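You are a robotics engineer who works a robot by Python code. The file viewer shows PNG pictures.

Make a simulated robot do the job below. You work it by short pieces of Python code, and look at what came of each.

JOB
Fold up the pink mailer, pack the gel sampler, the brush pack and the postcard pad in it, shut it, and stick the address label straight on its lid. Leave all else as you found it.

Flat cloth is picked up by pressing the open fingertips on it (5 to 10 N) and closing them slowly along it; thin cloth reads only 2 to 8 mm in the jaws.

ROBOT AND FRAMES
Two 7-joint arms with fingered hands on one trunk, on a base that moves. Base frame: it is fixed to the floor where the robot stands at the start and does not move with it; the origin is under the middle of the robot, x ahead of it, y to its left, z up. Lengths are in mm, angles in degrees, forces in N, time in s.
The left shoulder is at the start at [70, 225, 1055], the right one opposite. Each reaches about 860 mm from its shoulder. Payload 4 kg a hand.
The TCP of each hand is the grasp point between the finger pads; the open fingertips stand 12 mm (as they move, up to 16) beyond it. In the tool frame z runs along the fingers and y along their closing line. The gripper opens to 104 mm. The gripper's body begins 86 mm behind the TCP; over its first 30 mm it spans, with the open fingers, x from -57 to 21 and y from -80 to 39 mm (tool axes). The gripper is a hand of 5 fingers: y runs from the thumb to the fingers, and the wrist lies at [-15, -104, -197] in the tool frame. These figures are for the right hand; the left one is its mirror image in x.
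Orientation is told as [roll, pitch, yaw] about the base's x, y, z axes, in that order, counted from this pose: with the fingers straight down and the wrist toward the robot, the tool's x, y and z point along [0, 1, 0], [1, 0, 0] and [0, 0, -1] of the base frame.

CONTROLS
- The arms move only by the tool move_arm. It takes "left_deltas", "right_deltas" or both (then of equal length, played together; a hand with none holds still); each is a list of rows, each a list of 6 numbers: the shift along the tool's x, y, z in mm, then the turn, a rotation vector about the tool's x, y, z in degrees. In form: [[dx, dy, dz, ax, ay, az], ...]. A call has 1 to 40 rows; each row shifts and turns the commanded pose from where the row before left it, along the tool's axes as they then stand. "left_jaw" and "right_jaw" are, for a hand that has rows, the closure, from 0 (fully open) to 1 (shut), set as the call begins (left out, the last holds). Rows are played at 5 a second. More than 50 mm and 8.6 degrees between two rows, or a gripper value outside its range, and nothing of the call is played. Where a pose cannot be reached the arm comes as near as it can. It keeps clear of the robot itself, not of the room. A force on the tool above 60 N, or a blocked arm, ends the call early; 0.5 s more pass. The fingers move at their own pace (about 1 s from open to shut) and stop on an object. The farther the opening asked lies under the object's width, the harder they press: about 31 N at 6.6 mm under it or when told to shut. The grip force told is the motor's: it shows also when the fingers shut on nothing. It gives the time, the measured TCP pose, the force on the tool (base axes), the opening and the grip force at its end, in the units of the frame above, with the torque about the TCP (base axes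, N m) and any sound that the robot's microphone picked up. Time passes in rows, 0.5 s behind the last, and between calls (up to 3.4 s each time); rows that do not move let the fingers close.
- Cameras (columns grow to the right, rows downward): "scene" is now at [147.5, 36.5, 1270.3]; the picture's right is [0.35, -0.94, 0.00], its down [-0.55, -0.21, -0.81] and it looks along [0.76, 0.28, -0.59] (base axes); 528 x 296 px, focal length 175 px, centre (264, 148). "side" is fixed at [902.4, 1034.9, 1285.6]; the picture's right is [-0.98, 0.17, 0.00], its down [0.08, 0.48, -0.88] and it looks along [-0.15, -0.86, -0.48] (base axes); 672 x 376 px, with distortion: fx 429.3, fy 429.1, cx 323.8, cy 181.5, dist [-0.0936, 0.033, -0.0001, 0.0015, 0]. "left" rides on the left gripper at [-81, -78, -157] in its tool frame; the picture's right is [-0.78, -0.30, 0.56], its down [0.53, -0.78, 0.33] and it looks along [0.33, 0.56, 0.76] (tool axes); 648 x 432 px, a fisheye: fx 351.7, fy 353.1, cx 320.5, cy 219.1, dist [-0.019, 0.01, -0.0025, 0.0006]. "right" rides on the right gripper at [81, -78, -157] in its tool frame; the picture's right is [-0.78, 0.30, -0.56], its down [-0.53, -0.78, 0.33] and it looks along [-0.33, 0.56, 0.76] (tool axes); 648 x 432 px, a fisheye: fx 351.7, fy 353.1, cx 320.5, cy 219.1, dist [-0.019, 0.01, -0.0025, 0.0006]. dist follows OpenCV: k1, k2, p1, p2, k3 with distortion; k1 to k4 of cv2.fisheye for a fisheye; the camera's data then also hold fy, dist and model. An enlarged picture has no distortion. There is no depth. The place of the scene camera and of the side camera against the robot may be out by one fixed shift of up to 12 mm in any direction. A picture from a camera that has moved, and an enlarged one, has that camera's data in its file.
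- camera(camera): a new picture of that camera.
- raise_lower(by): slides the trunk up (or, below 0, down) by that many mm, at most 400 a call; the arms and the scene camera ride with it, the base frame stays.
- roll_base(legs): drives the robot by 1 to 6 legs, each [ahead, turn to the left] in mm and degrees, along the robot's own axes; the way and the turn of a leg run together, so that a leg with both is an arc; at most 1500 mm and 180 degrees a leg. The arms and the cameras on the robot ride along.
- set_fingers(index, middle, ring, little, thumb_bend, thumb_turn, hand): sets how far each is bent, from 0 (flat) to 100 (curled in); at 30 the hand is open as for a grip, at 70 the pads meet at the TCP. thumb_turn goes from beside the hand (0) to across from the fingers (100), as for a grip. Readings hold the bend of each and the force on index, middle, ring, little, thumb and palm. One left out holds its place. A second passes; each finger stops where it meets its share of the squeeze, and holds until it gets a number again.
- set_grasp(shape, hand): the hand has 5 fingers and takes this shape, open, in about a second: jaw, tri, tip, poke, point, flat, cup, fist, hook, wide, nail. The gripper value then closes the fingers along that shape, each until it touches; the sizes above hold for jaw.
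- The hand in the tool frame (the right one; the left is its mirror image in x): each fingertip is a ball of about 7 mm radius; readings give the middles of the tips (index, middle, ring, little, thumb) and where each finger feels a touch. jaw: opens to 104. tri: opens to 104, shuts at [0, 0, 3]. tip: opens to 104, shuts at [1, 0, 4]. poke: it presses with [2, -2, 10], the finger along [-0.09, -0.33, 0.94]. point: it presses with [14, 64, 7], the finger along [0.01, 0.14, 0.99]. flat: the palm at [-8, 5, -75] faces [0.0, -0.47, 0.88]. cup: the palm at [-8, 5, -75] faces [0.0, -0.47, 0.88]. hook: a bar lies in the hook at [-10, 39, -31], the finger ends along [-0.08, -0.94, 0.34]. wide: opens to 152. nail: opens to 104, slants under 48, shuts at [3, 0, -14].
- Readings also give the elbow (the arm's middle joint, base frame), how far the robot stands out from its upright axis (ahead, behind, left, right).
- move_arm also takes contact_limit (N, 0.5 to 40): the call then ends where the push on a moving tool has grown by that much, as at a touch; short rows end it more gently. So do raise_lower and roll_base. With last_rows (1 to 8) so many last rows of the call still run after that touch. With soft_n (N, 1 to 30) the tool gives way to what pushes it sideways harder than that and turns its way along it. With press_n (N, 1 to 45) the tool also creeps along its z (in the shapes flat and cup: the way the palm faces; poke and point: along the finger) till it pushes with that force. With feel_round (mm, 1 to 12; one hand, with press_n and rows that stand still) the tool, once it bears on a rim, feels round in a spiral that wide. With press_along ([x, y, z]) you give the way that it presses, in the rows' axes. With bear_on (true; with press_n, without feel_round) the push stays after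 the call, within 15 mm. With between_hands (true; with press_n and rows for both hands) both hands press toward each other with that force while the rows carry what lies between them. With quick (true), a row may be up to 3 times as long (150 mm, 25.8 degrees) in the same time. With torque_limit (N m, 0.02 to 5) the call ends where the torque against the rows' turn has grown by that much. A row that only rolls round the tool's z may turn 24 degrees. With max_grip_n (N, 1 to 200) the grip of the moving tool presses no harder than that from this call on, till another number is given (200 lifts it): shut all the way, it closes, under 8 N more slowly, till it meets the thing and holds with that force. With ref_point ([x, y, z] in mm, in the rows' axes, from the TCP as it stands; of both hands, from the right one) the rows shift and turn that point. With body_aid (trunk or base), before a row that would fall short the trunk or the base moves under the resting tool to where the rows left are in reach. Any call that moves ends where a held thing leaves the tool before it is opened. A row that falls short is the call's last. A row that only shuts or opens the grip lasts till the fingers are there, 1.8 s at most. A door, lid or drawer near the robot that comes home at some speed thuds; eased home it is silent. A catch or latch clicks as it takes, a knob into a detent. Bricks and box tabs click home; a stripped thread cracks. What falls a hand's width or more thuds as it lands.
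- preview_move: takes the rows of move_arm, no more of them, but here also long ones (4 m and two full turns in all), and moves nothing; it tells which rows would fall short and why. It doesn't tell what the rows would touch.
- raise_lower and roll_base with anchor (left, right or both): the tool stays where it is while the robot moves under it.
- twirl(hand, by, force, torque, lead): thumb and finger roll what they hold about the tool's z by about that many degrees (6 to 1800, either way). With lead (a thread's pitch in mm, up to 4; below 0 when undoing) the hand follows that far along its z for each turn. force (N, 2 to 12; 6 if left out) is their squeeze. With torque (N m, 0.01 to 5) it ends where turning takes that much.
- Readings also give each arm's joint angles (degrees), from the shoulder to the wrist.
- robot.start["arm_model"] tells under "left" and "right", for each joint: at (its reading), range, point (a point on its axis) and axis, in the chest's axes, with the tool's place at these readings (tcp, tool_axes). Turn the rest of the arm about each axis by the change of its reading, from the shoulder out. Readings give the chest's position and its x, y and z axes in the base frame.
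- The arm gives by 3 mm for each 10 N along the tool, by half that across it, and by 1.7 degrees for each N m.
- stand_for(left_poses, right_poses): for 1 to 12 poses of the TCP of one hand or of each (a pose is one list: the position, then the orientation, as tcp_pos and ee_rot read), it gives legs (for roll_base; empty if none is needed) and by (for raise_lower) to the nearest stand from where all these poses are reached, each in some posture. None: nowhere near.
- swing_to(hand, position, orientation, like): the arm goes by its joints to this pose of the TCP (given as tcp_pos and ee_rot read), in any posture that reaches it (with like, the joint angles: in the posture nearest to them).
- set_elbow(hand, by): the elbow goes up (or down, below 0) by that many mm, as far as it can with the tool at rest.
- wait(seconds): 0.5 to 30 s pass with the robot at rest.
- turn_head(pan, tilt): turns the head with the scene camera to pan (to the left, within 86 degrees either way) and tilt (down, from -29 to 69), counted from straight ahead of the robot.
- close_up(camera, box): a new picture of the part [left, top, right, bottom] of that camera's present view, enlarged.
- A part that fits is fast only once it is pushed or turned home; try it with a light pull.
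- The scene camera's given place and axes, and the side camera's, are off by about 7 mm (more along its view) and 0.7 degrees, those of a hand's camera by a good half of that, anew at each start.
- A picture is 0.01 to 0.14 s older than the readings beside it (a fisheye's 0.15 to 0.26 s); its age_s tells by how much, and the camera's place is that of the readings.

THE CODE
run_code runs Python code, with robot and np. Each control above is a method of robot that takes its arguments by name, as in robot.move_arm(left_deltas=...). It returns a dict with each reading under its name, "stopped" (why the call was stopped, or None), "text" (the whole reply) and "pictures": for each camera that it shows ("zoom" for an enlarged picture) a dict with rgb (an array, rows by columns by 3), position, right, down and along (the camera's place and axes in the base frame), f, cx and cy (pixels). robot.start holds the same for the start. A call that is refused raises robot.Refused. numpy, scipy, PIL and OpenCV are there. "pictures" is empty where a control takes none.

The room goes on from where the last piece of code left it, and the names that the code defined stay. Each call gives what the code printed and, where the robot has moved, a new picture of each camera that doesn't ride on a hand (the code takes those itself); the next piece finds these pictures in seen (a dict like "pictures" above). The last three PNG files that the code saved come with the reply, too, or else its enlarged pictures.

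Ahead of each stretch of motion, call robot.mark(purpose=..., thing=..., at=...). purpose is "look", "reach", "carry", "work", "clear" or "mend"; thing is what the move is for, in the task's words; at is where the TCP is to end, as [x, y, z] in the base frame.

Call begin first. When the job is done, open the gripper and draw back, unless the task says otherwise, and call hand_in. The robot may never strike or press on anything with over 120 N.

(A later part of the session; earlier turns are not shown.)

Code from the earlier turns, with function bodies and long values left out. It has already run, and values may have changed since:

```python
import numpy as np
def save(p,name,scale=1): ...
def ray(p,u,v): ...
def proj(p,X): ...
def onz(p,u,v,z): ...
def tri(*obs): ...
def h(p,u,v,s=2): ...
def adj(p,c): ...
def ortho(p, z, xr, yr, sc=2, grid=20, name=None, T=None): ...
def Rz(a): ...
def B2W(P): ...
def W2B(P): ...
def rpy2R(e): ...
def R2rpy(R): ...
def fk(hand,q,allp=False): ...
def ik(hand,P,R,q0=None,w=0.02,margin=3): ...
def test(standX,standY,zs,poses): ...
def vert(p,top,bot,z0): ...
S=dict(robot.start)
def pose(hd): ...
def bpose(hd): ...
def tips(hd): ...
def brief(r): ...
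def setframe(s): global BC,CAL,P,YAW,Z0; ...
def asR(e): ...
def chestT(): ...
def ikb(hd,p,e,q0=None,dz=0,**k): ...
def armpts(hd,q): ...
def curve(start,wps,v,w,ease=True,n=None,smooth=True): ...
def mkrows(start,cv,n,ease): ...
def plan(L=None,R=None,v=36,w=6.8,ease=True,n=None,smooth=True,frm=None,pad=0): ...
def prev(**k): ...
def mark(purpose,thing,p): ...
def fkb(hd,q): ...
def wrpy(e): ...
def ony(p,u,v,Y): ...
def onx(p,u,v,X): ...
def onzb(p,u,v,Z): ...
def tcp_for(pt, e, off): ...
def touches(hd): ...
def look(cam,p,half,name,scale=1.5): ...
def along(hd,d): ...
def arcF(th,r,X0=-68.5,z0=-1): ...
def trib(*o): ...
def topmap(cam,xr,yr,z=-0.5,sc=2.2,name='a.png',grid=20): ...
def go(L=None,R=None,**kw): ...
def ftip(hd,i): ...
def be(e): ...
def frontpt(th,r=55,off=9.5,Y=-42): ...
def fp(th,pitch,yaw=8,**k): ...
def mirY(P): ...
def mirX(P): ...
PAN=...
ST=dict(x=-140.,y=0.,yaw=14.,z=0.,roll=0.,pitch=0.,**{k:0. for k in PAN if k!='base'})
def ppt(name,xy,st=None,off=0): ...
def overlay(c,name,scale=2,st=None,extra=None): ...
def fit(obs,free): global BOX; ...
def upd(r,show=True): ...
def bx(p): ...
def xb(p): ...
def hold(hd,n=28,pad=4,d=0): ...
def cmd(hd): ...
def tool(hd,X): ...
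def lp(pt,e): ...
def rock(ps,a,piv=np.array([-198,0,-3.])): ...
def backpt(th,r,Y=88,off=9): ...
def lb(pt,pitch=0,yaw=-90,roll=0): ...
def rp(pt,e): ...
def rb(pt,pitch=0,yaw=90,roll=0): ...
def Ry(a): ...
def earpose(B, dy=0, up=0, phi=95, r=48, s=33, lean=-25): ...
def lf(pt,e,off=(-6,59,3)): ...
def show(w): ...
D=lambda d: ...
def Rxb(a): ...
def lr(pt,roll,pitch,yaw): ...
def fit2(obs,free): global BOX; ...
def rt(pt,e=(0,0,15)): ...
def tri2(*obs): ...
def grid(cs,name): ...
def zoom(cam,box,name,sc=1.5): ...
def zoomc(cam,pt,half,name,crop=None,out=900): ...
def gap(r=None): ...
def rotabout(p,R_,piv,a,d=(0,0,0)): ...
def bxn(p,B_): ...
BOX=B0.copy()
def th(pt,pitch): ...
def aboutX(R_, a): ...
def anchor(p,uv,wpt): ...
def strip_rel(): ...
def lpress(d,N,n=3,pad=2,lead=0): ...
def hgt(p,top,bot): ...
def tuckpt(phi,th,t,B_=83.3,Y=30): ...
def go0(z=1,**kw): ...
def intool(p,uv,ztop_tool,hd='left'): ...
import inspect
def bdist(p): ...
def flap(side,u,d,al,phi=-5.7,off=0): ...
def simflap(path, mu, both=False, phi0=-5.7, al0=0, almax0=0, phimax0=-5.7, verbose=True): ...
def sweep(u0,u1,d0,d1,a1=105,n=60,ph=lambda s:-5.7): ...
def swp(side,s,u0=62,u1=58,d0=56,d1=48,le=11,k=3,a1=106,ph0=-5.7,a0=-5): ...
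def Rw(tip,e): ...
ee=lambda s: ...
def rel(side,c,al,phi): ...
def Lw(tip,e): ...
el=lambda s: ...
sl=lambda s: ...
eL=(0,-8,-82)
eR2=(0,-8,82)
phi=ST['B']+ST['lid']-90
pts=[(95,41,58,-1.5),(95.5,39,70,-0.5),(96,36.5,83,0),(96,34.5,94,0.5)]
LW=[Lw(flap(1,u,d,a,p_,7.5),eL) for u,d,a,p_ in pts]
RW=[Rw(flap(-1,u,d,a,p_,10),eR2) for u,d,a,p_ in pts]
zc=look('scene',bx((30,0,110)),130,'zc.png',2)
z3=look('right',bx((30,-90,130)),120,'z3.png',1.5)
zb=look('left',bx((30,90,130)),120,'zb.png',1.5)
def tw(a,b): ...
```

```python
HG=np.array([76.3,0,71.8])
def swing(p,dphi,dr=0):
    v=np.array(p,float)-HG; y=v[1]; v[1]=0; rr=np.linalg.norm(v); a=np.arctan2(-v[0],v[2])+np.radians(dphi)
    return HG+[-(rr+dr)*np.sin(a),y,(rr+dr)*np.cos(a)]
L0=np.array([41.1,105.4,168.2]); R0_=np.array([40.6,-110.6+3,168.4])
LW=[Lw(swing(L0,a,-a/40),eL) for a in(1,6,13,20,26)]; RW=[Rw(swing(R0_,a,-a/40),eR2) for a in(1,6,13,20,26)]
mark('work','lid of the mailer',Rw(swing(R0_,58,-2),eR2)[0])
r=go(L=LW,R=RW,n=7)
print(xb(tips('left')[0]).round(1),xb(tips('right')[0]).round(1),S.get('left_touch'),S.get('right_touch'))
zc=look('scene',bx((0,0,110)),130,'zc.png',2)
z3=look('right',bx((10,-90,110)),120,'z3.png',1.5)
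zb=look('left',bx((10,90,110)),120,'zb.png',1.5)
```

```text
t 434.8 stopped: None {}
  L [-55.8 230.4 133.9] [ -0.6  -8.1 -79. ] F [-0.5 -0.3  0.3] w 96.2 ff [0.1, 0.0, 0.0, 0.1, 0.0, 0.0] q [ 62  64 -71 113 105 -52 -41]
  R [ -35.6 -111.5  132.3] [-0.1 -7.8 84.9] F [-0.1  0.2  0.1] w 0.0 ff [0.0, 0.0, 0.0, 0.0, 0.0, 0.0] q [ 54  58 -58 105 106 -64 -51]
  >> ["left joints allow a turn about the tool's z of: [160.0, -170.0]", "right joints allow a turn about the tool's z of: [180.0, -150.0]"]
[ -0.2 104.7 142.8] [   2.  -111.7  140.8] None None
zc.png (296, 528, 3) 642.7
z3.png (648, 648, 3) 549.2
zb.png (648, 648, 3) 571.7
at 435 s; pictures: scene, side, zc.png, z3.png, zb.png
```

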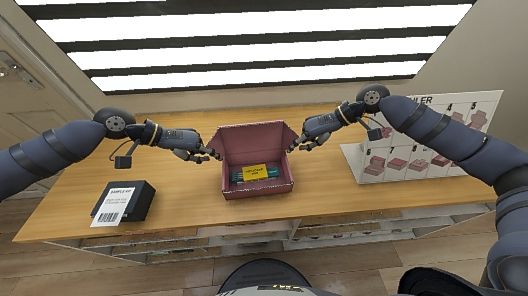

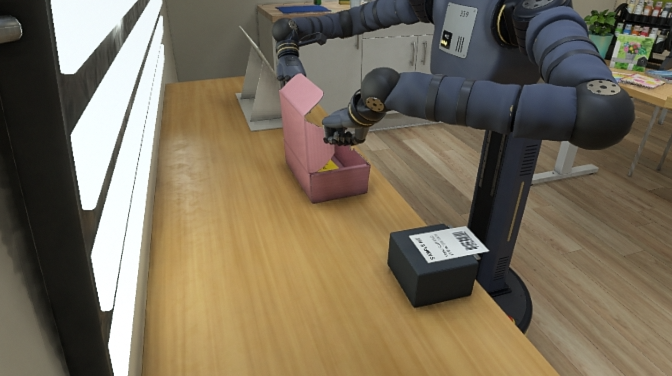

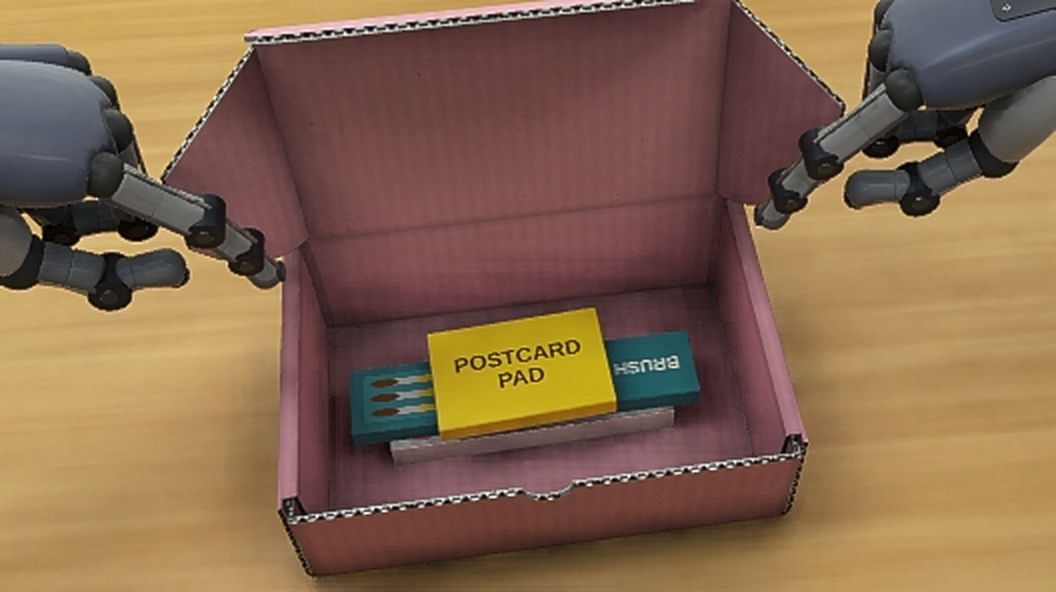

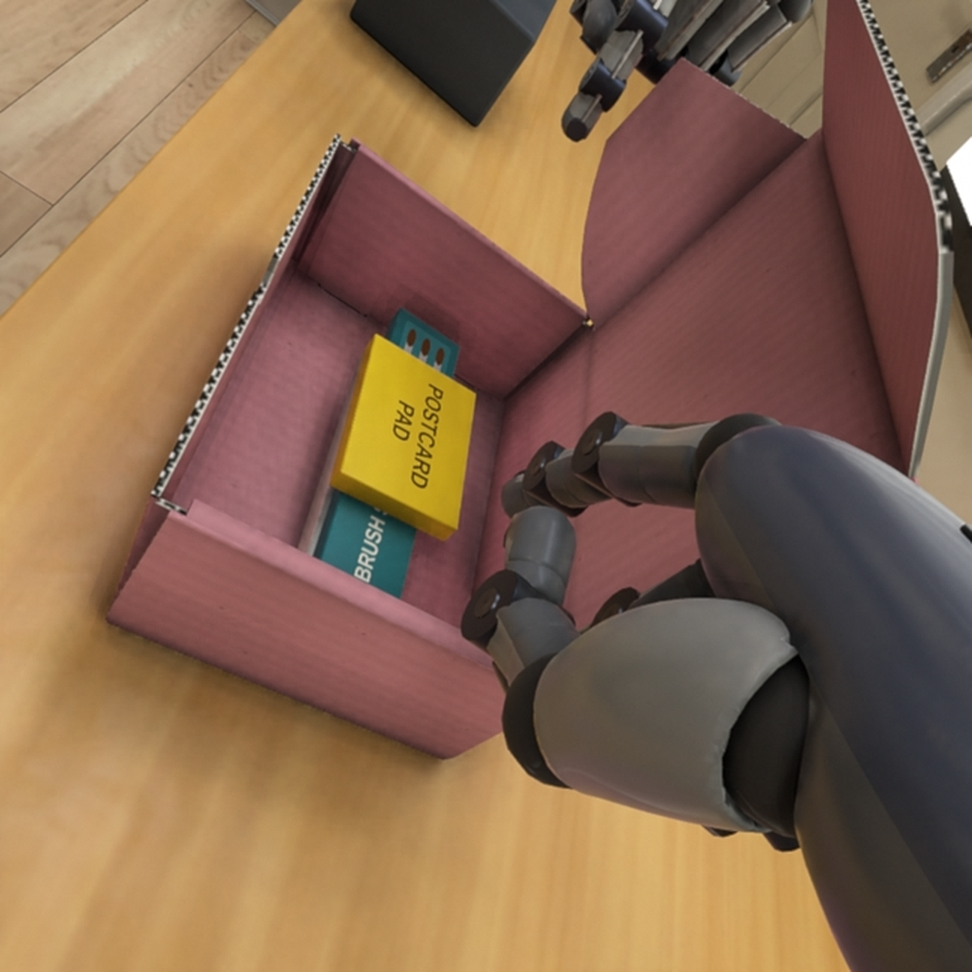

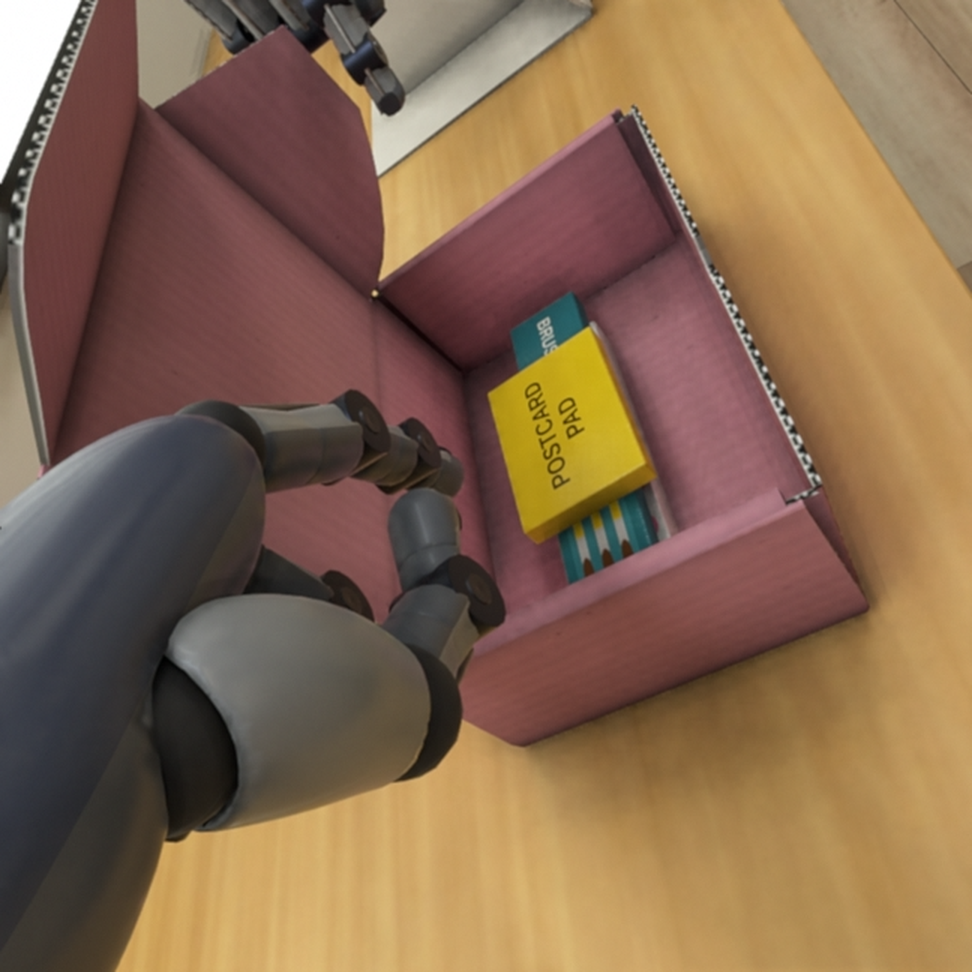

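```python
for nm,c,uv in[('FL',zb,(868,606)),('RL',zb,(523,745)),('FR',z3,(107,621)),('RR',z3,(446,758))]: print(nm,onzb(*h(c,*uv,1.5),-2.5).round(1))
for nm,a,b in [('F top L',h(zb,820,484,1.5),h(z3,336,135,1.5)),('F top R',h(zb,634,107,1.5),h(z3,152,494,1.5)),('F top L sc',h(zb,820,484,1.5),h(zc,284,522,2)),('F top R sc',h(zc,806,453,2),h(z3,152,494,1.5))]:
    p,res=tri2(a,b); print(nm,p.round(1),res)
zc=look('scene',bx((30,0,130)),140,'zc.png',2)
zs=look('side',bx((40,0,160)),130,'zs.png',1.5)
```

```text
FL [-127.2  169.9   -2.5]
RL [ 10.8 177.7  -2.5]
FR [-116.4  -53.3   -2.5]
RR [ 21.8 -45.1  -2.5]
F top L [-134.8  167.    70. ] [0.9, 0.9]
F top R [-123.   -50.6   70.8] [1.0, 1.0]
F top L sc [-133.7  170.5   75.7] [0.8, 0.8]
F top R sc [-122.   -52.2   75.1] [2.3, 2.3]
zc.png (296, 528, 3) 598.1
zs.png (378, 672, 3) 1460.6
at 435 s; pictures: zc.png, zs.png
```

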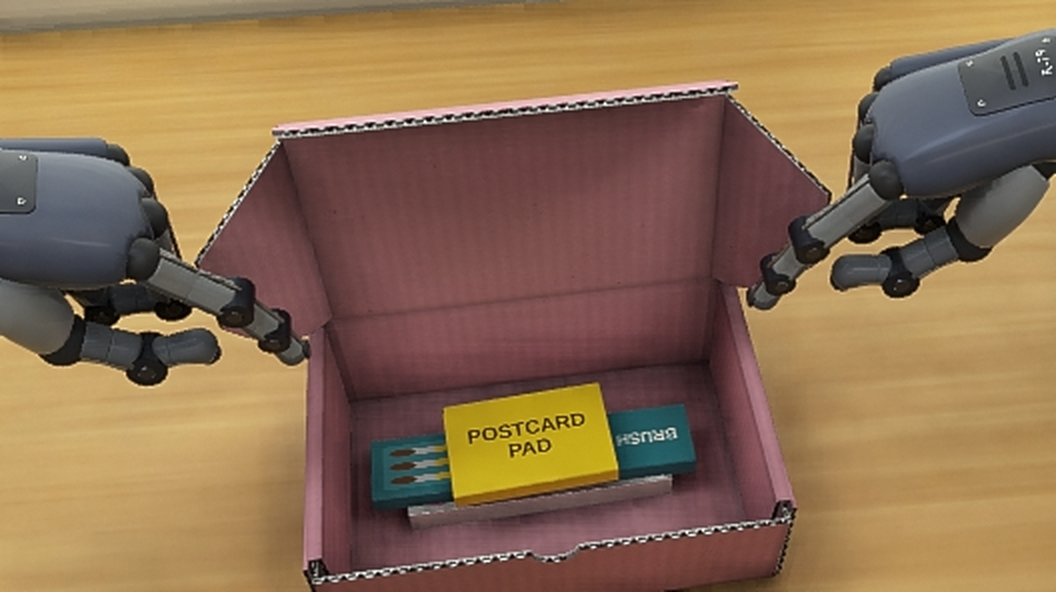

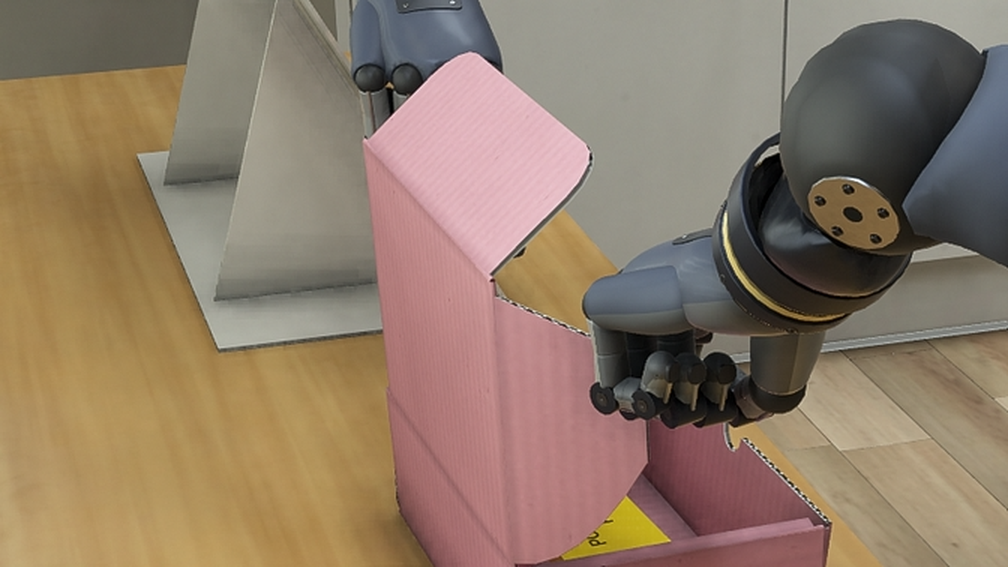

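```python
ST.update(x=-54.5,y=62.4,yaw=3.0,dL=53,dR=54)
fit2([('dL',(246,165),h(zc,197,263,2),-1.2),('dR',(246,-165),h(zc,830,196,2),-1.2),('dL',(270,102),h(zs,497,293,1.5),-2.4),('lid',(276,102),h(zs,491,280,1.5),-2.4),('lid',(276,-102),h(zs,363,140,1.5),-2.4),('dL',(200,165),h(zs,648,463,1.5),-2.4),('tuck',(342,85),h(zs,590,152,1.5),-2.4),('tuck',(342,-85),h(zs,470,53,1.5),-2.4),('tuck',(342,-85),h(zc,728,89,2),-1.2),('tuck',(342,85),h(zc,283,134,2),-1.2),('dL',(246,165),h(z3,680,58,1.5),0),('dR',(246,-165),h(zb,283,26,1.5),0)],['lid','dL','dR','tuck'])
PH=ST['B']+ST['lid']-90; print('phi',PH)
HG=np.array([76.6,0,71.8])
def lidR(phi):  # columns: u, Y, d in box axes
    a=np.radians(phi); return np.array([[-np.sin(a),0,np.cos(a)],[0,1,0],[-np.cos(a),0,-np.sin(a)]]).T
def prong(phi,Yth=107.5,gap=0,th=55,tilt=28,w=52,tmid=3,du=0,dd=0):
    t=np.radians(th); k=np.radians(tilt)
    Td=np.array([np.cos(t),0,np.sin(t)]); No=np.array([np.sin(t),0,-np.cos(t)]); Yv=np.array([0,1.,0])
    y=np.cos(k)*No-np.sin(k)*Yv; z=-np.cos(k)*Yv-np.sin(k)*No; x=-Td
    mid=np.array([133.5+du,0,dd])+tmid*Td+(8.2+gap)*No
    o=mid-(11*x+(w/2+7)*y+4*z); tb=o-(w/2+7.5)*y+3*z; o[1]+=Yth-tb[1]
    M=lidR(phi); Rb=M@np.array([x,y,z]).T
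    return bx(HG+M@o),Rz(BOX[2])@Rb,np.round(o-(w/2+7.5)*y+3*z,1)
q=None
for ph,Y,g in[(PH,190,12),(PH,137,6),(PH,107,3),(15,107,0),(35,107,0),(57,107,0)]:
    p,Rr,tb=prong(ph,Y,g); q,e1,e2=ikb('left',p,Rr,q0=q)
    print(ph,p.round(0),np.round(R2rpy(Rr),0),'thumb(u,Y,d)',tb,'det',round(np.linalg.det(Rr),2),q.round(0),round(e1,1),'wrist',(p+Rr@[15,-104,-197]).round(0),'cam',(p+Rr@[-81,-78,-157]).round(0))
```

```text
{'lid': 4.6, 'dL': 51.8, 'dR': 51.5, 'tuck': 50.5} res [3.4 4.  2.7 1.3 0.8 2.8 1.7 3.2 2.4 5.8 2.5 2.3]
phi -1.5531873057755234
-1.5531873057755234 [  1. 242. 208.] [-58. -45. -39.] thumb(u,Y,d) [110.4 190.   33.3] det 1.0 [ 34.  51. -39.  82. 158. -65. -59.] 0.0 wrist [  2. 466. 200.] cam [-70. 414. 260.]
-1.5531873057755234 [  0. 189. 203.] [-58. -45. -39.] thumb(u,Y,d) [105.4 137.   36.7] det 1.0 [ 35.  47. -42.  86. 155. -58. -59.] 0.0 wrist [  1. 412. 195.] cam [-71. 361. 255.]
-1.5531873057755234 [ -0. 159. 201.] [-58. -45. -39.] thumb(u,Y,d) [103.  107.   38.5] det 1.0 [ 35.  45. -44.  88. 153. -54. -58.] 0.0 wrist [  1. 382. 192.] cam [-71. 331. 253.]
15 [-37. 157. 188.] [-38. -56. -54.] thumb(u,Y,d) [100.5 107.   40.2] det 1.0 [ 27.  46. -38.  95. 152. -55. -75.] 0.0 wrist [-34. 381. 183.] cam [-121.  328.  220.]
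35 [-73. 155. 162.] [ -0. -62. -87.] thumb(u,Y,d) [100.5 107.   40.2] det 1.0 [ 18.  46. -32. 100. 148. -58. -95.] 0.0 wrist [-70. 379. 163.] cam [-163.  326.  167.]
57 [-101.  154.  122.] [  41.  -55. -122.] thumb(u,Y,d) [100.5 107.   40.2] det 1.0 [   9.   44.  -28.  101.  143.  -63. -119.] 0.0 wrist [-99. 377. 128.] cam [-187.  325.   96.]
at 435 s; pictures: none, as the robot has not moved
```

```python
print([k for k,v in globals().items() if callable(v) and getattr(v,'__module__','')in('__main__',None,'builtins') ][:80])
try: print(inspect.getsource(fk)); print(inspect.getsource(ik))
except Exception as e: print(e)
print(W2B(S['left_elbow']))
```

```text
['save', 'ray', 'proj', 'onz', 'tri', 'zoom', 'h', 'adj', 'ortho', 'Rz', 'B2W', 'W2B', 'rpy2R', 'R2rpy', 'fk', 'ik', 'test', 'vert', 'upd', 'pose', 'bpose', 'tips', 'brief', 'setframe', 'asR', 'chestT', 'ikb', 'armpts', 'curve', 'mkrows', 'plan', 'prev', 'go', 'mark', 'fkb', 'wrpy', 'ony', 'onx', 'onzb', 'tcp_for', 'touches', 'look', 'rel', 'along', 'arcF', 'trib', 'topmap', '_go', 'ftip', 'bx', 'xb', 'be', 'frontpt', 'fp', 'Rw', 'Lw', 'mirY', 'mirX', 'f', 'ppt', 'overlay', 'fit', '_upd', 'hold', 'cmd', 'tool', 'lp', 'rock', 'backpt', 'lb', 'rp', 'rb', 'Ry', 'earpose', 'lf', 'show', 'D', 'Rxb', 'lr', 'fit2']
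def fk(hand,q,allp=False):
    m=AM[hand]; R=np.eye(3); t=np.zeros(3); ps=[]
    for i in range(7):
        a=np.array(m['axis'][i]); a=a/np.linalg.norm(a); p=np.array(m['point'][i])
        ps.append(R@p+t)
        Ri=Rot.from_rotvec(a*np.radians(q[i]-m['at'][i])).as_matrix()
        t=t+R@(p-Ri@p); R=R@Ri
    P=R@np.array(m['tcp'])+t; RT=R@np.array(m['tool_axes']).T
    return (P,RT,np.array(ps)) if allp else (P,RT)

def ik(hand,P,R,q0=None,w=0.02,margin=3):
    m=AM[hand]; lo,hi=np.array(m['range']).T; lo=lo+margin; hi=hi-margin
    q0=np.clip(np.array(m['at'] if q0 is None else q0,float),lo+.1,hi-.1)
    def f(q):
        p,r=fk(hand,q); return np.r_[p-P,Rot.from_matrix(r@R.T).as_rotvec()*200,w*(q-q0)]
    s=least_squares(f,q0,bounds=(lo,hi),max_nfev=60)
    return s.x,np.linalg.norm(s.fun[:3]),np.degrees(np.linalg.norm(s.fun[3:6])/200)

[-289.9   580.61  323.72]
at 435 s; pictures: none, as the robot has not moved
```

```python
def armw(hd,q):
    c,A=chestT(); P,Rt,ps=fk(hd,q,True); return np.array([W2B(c+A@p) for p in ps])
q=None
for ph,Y,g in[(PH,190,12),(PH,107,3),(25,107,0),(57,107,0)]:
    p,Rr,tb=prong(ph,Y,g,th=60); q,e1,e2=ikb('left',p,Rr,q0=q); a=armw('left',q)
    print(ph,tb,q.round(0),'elbow',a[3].round(0),'wrist',a[5].round(0))
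pA,RA,_=prong(PH,185,14,th=60)
LW=[(bx((5,215,150)),be((-8,-14,-76))),(pA,RA)]
RW=[Rw((2,-140,146),eR2),Rw((18,-160,156),eR2),Rw((42,-153,163),eR2)]
prev(L=LW,R=RW)
```

```text
-1.5531873057755234 [107.6 190.   31.1] [ 34.  51. -38.  82. 157. -66. -64.] elbow [-300.  537.  220.] wrist [  2. 466. 199.]
-1.5531873057755234 [ 99.8 107.   35.6] [ 35.  44. -42.  87. 153. -55. -63.] elbow [-282.  510.  200.] wrist [  2. 383. 191.]
25 [ 97.2 107.   37.1] [ 22.  46. -34.  98. 149. -57. -89.] elbow [-330.  518.  178.] wrist [-52. 380. 174.]
57 [ 97.2 107.   37.1] [   9.   43.  -27.  101.  142.  -64. -123.] elbow [-377.  509.  152.] wrist [-97. 378. 128.]
9 rows: every row is in reach
left fingertips at the last pose, as now bent (base frame): [[794.0, 232.0, 1027.0], [780.0, 314.0, 986.0], [793.0, 321.0, 978.0], [803.0, 328.0, 973.0], [776.0, 267.0, 1016.0]]
right fingertips at the last pose, as now bent (base frame): [[811.0, -68.0, 926.0], [838.0, -145.0, 973.0], [853.0, -148.0, 978.0], [865.0, -148.0, 982.0], [808.0, -104.0, 949.0]]
at 435 s; pictures: scene, side
```

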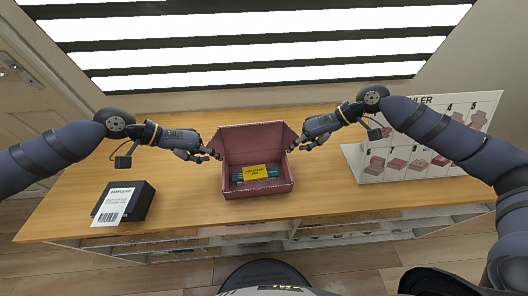

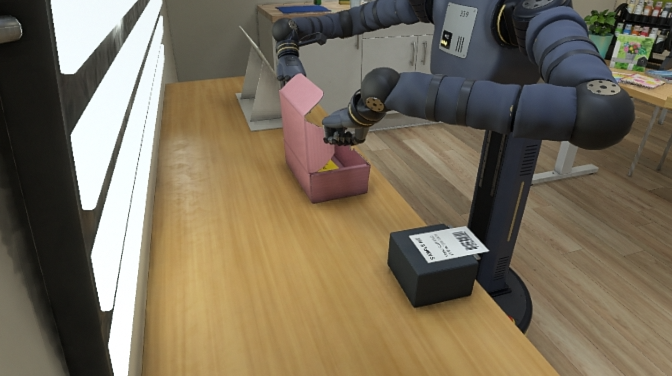

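```python
PG=dict(th=60,tilt=35,w=56)
pA,RA,tb=prong(PH,180,16,**PG); print(tb)
LW=[(bx((3,200,145)),be((-3,-10,-80))),(bx((14,222,172)),be((-16,-20,-70))),(pA,RA)]
RW=[Rw((2,-140,146),eR2),Rw((18,-160,156),eR2),Rw((44,-150,163),eR2)]
mark('mend','dust flaps and lid of the mailer',pA)
r=go(L=LW,R=RW,n=10)
r=robot.set_grasp(shape='jaw',hand='left'); upd(r)
print(xb(tips('left')).round(1),W2B(S['left_elbow']).round(0))
zc=look('scene',bx((30,30,150)),150,'zc.png',2)
z3=look('right',bx((40,-60,150)),150,'z3.png',1.5)
zb=look('left',bx((50,100,180)),120,'zb.png',1.5)
```

```text
[111.9 180.   28.6]
t 437.3 stopped: None {}
  L [  5.1 228.4 211.9] [-46.7 -44.7 -50.4] F [0.4 0.1 0.2] w 96.2 ff [0.1, 0.1, 0.0, 0.0, 0.1, 0.0] q [ 42  51 -45  81 154 -67 -60]
  R [   7.4 -150.1  155.6] [ 0.  -8.3 84.9] F [0.  0.3 0.2] w 0.0 ff [0.1, 0.0, 0.1, 0.0, 0.0, 0.0] q [ 58  56 -55  93 110 -72 -58]
  >> ["left joints allow a turn about the tool's z of: [70.0, -230.0]", "right joints allow a turn about the tool's z of: [200.0, -130.0]"]
t 438.2 stopped: None {}
  L [  5.2 228.5 212. ] [-46.4 -44.6 -50.5] F [ 0.  -0.4  0.5] w 95.7 ff [0.0, 0.0, 0.0, 0.0, 0.0, 0.1] q [ 42  51 -45  82 154 -66 -60]
  R [   7.  -150.   155.5] [ 0.  -8.3 84.9] F [ 0.2 -0.2  0.2] w 0.0 ff [0.1, 0.0, 0.0, 0.0, 0.0, 0.0] q [ 58  56 -55  93 110 -72 -58]
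[[ 87.7 126.3 255. ]
 [ 97.3 129.9 238.4]
 [113.  132.2 232.1]
 [129.2 148.6 229.3]
 [ 43.2 192.2 171.8]] [-279.  537.  238.]
zc.png (296, 528, 3) 541.8
z3.png (648, 648, 3) 482.2
zb.png (648, 648, 3) 525.9
at 438 s; pictures: scene, side, zc.png, z3.png, zb.png
```

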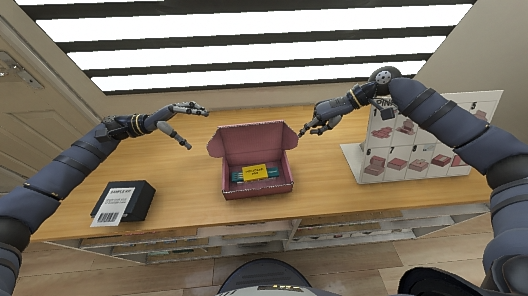

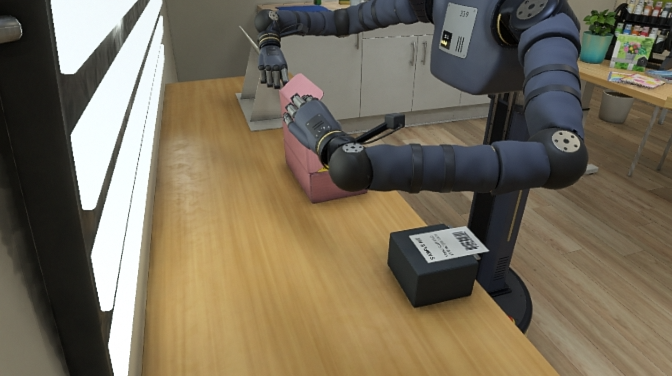

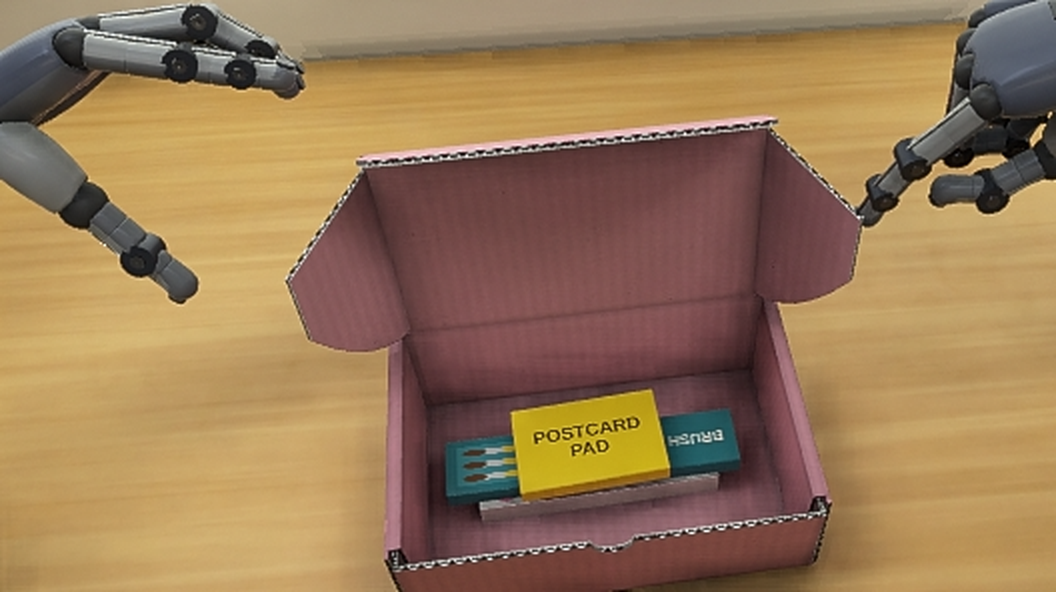

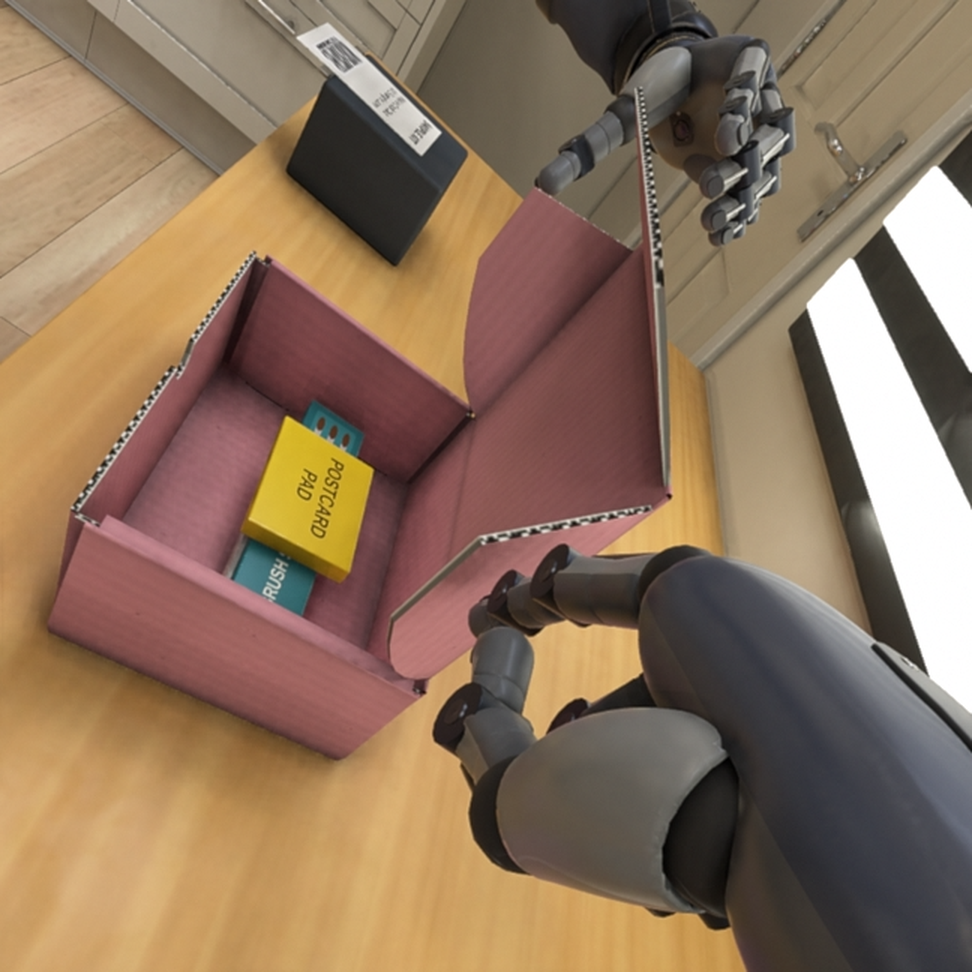

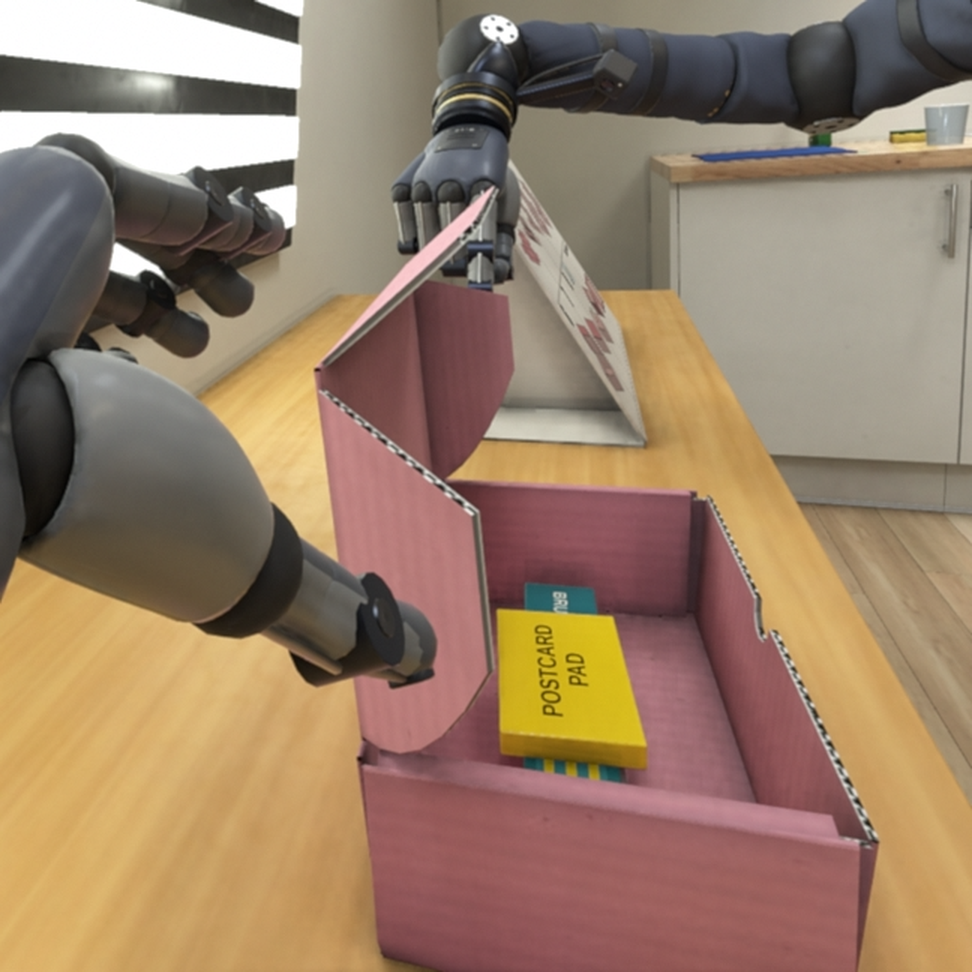

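```python
fit2([('lid',(276,102),h(zb,318,369,1.5),-1.2),('lid',(276,-102),h(z3,669,495,1.5),-1.2),('dL',(246,165),h(zb,477,513,1.5),-1.2),('dL',(200,165),h(zb,491,668,1.5),-1.2),('dL',(246,165),h(zc,288,281,2),-1.2),('dR',(246,-165),h(z3,480,541,1.5),-1.2),('dR',(246,-165),h(zb,507,294,1.5),-1.2),('tuck',(342,-85),h(zb,497,187,1.5),-1.2),('tuck',(342,85),h(z3,639,88,1.5),-1.2),('tuck',(342,85),h(zc,368,166,2),-1.2)],['lid','dL','dR','tuck'])
PH=ST['B']+ST['lid']-90; print('phi',PH)
print('lid corner',tw(h(zb,318,369,1.5),h(zc,358,163,2)),'model',(HG+lidR(PH)@[133.5,102,0]).round(1))
PG=dict(th=60,tilt=35,w=62)
for a in[(137,3,-8),(125,4,-5),(106,5,0),(106,0,0)]: print(prong(PH,a[0],a[1],dd=a[2],**PG)[2])
```

```text
{'lid': 4.3, 'dL': 53.8, 'dR': 54.8, 'tuck': 51.8} res [2.5 3.1 2.7 3.9 4.3 1.  4.5 1.2 1.4 5.2]
phi -1.9199871667252921
lid corner (array([ 78.7, 104.5, 207.4]), [0.5, 0.5]) model [ 81.1 102.  205.2]
[ 96.4 137.   29.6]
[ 97.3 125.   32.1]
[ 98.2 106.   36.6]
[ 93.8 106.   39.1]
at 438 s; pictures: none, as the robot has not moved
```

```python
PH=-1.2; PG=dict(th=60,tilt=35,w=62,du=1.5)
pr=lambda ph,Y,g,dd=0:prong(ph,Y,g,dd=dd,**PG)[:2]
mark('mend','dust flaps of the mailer',pr(PH,106.5,5)[0])
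r=go(L=[pr(PH,160,9,-8),pr(PH,138,3,-8)],R=[Rw(flap(-1,92,44,54,PH,11),eR2)],n=4,left_jaw=0.405)
print(xb(tips('left')).round(1))
r=go(L=[pr(PH,124,4,-5),pr(PH,106.5,5)],R=[Rw(flap(-1,92,41,72,PH,8.5),eR2),Rw(flap(-1,92,38,93.5,PH,7.3),eR2)],n=5)
print(xb(tips('left')).round(1),xb(tips('right')[0]).round(1),S.get('left_touch'),S.get('right_touch'))
zc=look('scene',bx((30,10,140)),140,'zc.png',2)
z3=look('right',bx((30,-60,140)),140,'z3.png',1.5)
zb=look('left',bx((40,90,160)),120,'zb.png',1.5)
```

```text
t 439.6 stopped: None {}
  L [  3.9 183.9 199. ] [-46.4 -44.6 -50.6] F [-0.8 -0.3 -0.1] w 61.6 ff [0.0, 0.1, 0.1, 0.0, 0.1, 0.0] q [ 36  42 -36  84 142 -64 -54]
  R [  11.3 -137.4  154.9] [ 0.1 -7.9 84.8] F [ 0.8 -0.2  0. ] w 0.0 ff [0.0, 0.0, 0.0, 0.0, 0.0, 0.1] q [ 59  54 -56  93 109 -72 -56]
  >> ["left joints allow a turn about the tool's z of: [80.0, -230.0]", "right joints allow a turn about the tool's z of: [200.0, -130.0]"]
[[ 74.9  93.1 227.1]
 [ 89.7  93.  218.9]
 [105.   95.9 211.8]
 [122.3 104.4 211.5]
 [ 48.5 136.7 171. ]]
t 441.1 stopped: None {}
  L [  1.7 153.5 200. ] [-47.1 -44.1 -50.3] F [ 0.2  1.6 -0.3] w 62.7 ff [0.1, 0.0, 0.0, 0.0, 1.8, 0.0] q [ 36  40 -38  86 140 -60 -52]
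  R [  -0.3 -108.6  153.2] [ 0.1 -7.9 84.8] F [-0.3 -1.6  0.3] w 96.0 ff [1.6, 0.0, 0.0, 0.1, 0.0, 0.1] q [ 58  53 -56  97 106 -69 -51]
  >> ["left joints allow a turn about the tool's z of: [120.0, -230.0]", "right joints allow a turn about the tool's z of: [190.0, -140.0]"]
[[ 71.4  62.8 227.9]
 [ 86.1  62.7 219.6]
 [101.4  65.5 212.3]
 [118.6  73.9 211.8]
 [ 43.5 108.5 170.6]] [  40.  -111.8  161.8] [None, None, None, None, [-0.2, -35.9, 7.8]] [[15.8, 67.8, 0.7], None, None, None, None]
zc.png (296, 528, 3) 589.3
z3.png (648, 648, 3) 460.3
zb.png (648, 648, 3) 395.0
at 441 s; pictures: scene, side, zc.png, z3.png, zb.png
```

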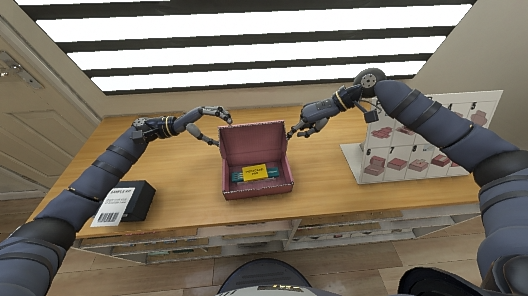

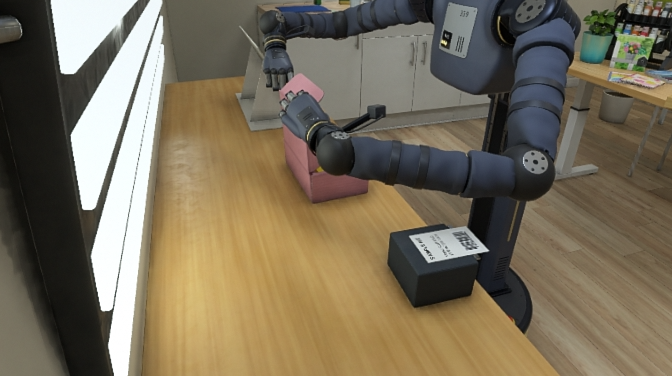

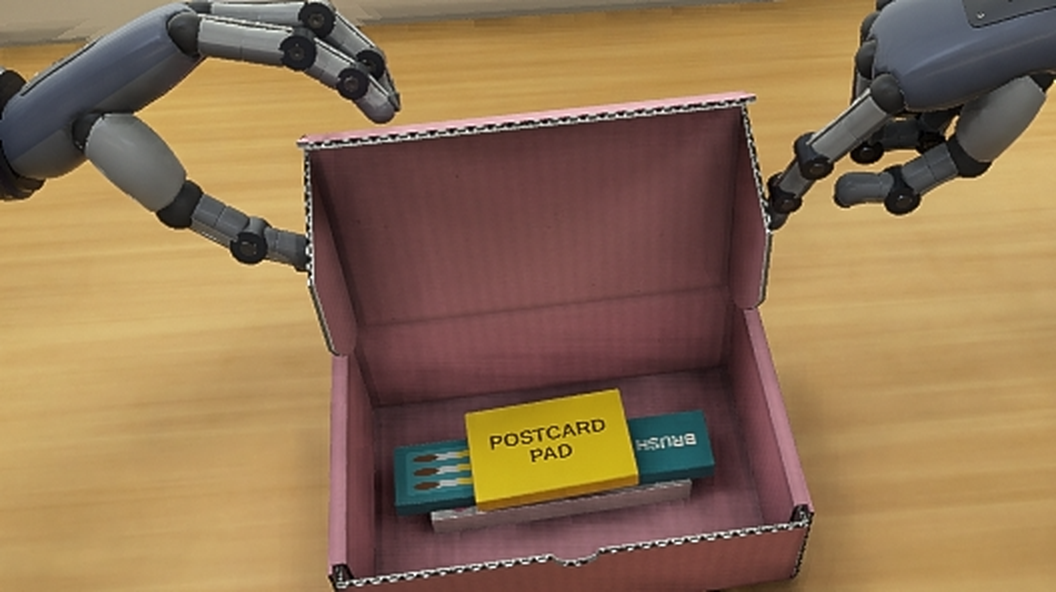

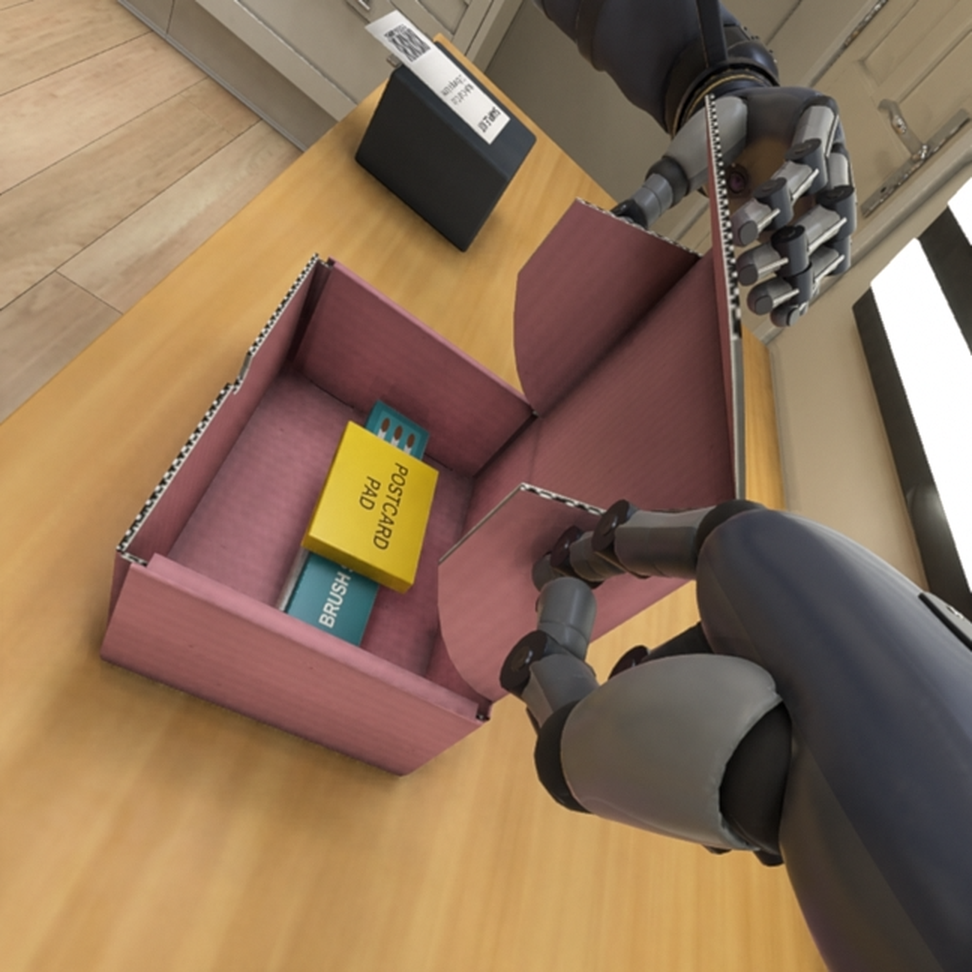

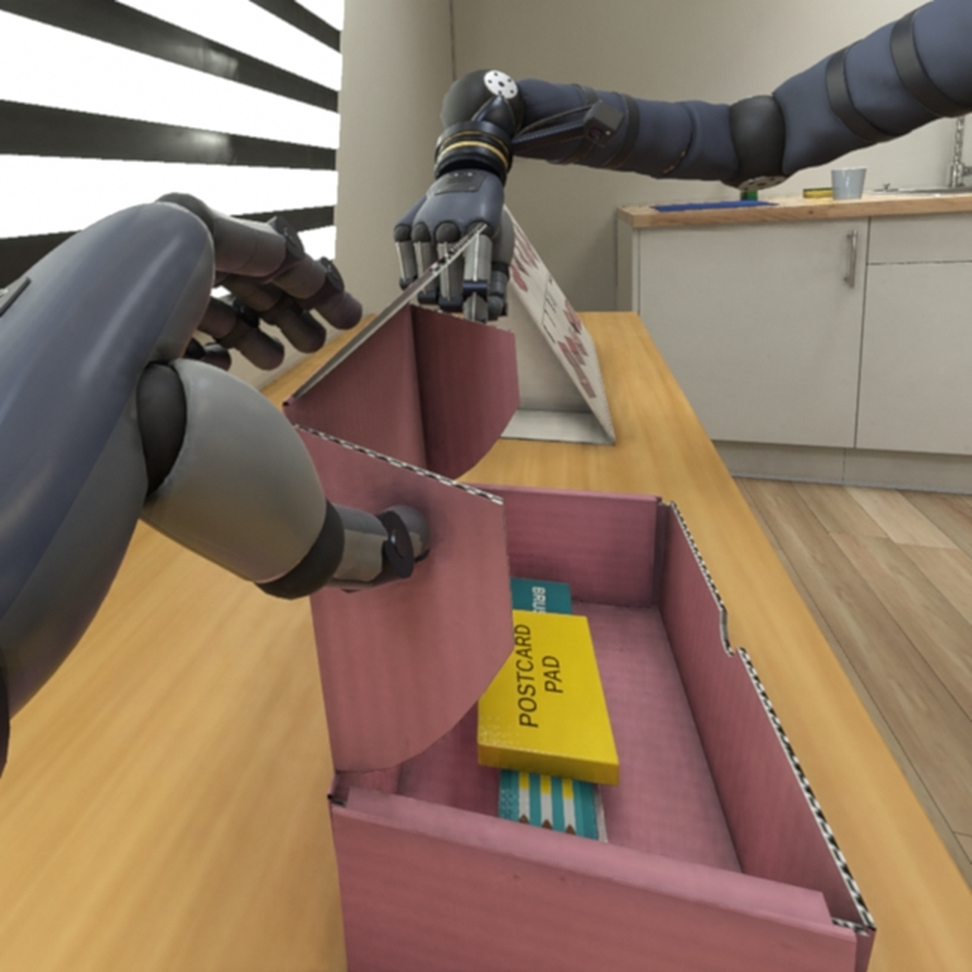

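```python
print('L top',tw(h(zb,502,499,1.5),h(z3,579,199,1.5)),tw(h(zb,502,499,1.5),h(zc,309,281,2)))
print('L bot',tw(h(zb,511,650,1.5),h(z3,517,273,1.5)),tw(h(zb,511,650,1.5),h(zc,329,345,2)))
print('R top',tw(h(z3,524,485,1.5),h(zb,514,332,1.5)),tw(h(z3,524,485,1.5),h(zc,769,230,2)))
print('R bot',tw(h(z3,440,563,1.5),h(zb,519,403,1.5)),tw(h(z3,440,563,1.5),h(zc,763,298,2)))
print('F L',tw(h(zb,872,928,1.5),h(z3,318,255,1.5)),'F R',tw(h(zb,673,503,1.5),h(z3,118,548,1.5)))
print('inner L',tw(h(zb,823,891,1.5),h(z3,330,270,1.5)),'inner R',tw(h(z3,155,553,1.5),h(zb,656,502,1.5)))
print('lid L',tw(h(zb,285,404,1.5),h(zc,301,137,2)),'root L',tw(h(zb,295,424,1.5),h(z3,700,254,1.5)))
print('index',tw(h(zb,343,311,1.5),h(z3,745,229,1.5)),'middle',tw(h(zb,308,335,1.5),h(z3,750,270,1.5)))
print(W2B(S['left_elbow']).round(0))
```

```text
L top (array([ 14.7, 101.2, 181.4]), [0.4, 0.4]) (array([ 15.8, 103.3, 183.4]), [1.1, 1.1])
L bot (array([ 12.5, 102.8, 135.1]), [1.5, 1.5]) (array([ 15. , 103.8, 137.4]), [1.4, 1.4])
R top (array([  15.1, -102. ,  181. ]), [0.9, 0.9]) (array([ 17. , -99.6, 180.8]), [2.6, 2.6])
R bot (array([  13.1, -102.4,  136.1]), [1.2, 1.2]) (array([  14.1, -100.7,  135.9]), [2.3, 2.3])
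F L (array([-73.7, 106.7,  74.3]), [0.6, 0.6]) F R (array([ -73.7, -109.4,   74.2]), [1.3, 1.3])
inner L (array([-65.4, 100.7,  74.9]), [0.5, 0.5]) inner R (array([ -63.8, -106. ,   75.8]), [1.2, 1.2])
lid L (array([ 78.4, 102.9, 208.7]), [1.1, 1.1]) root L (array([ 75.3, 101. , 200.3]), [0.9, 0.9])
index (array([ 69.5,  64. , 228.5]), [0.2, 0.2]) middle (array([ 83.7,  63.2, 219.4]), [0.4, 0.4])
[-270.  492.  193.]
at 441 s; pictures: none, as the robot has not moved
```

```python
rf=lambda ph,al=96.5:Rw(flap(-1,92,37,al,ph,7.3),eR2)
mark('work','lid of the mailer',pr(57,104,0)[0])
r=go(L=[pr(1,104.5,1.5),pr(8,104,0),pr(17,104,0)],R=[rf(0.5),rf(7),rf(16)],n=6)
print(xb(tips('left')).round(1),xb(tips('right')[0]).round(1),S.get('left_touch'),S.get('right_touch'))
zc=look('scene',bx((10,10,130)),140,'zc.png',2)
z3=look('right',bx((10,-60,120)),140,'z3.png',1.5)
zb=look('left',bx((15,90,130)),130,'zb.png',1.5)
```

```text
t 442.8 stopped: None {}
  L [-39.7 147.8 184.9] [-21.6 -52.9 -69.1] F [1.  1.3 2.5] w 59.3 ff [2.1, 2.2, 0.0, 0.0, 2.0, 0.1] q [ 27  43 -33  98 137 -56 -69]
  R [ -24.1 -108.1  143. ] [-0.  -8.1 85.5] F [-1.3 -2.1  1. ] w 0.1 ff [1.9, 0.1, 0.0, 0.1, 0.1, 0.0] q [ 55  56 -56 102 106 -67 -51]
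  >> ["left joints allow a turn about the tool's z of: [130.0, -50.0]", "right joints allow a turn about the tool's z of: [190.0, -140.0]"]
[[ 20.5  59.9 215.4]
 [ 37.   59.4 211.6]
 [ 52.6  65.7 205.6]
 [ 69.1  74.8 210. ]
 [ 11.1 103.  154.9]] [  16.  -107.9  151.6] [[-5.4, 35.1, 7.1], [11.8, 33.5, 7.3], None, None, [0.7, -31.7, 8.4]] [[10.9, 70.2, 4.6], None, None, None, None]
zc.png (296, 528, 3) 584.6
z3.png (648, 648, 3) 471.8
zb.png (648, 648, 3) 353.6
at 443 s; pictures: scene, side, zc.png, z3.png, zb.png
```

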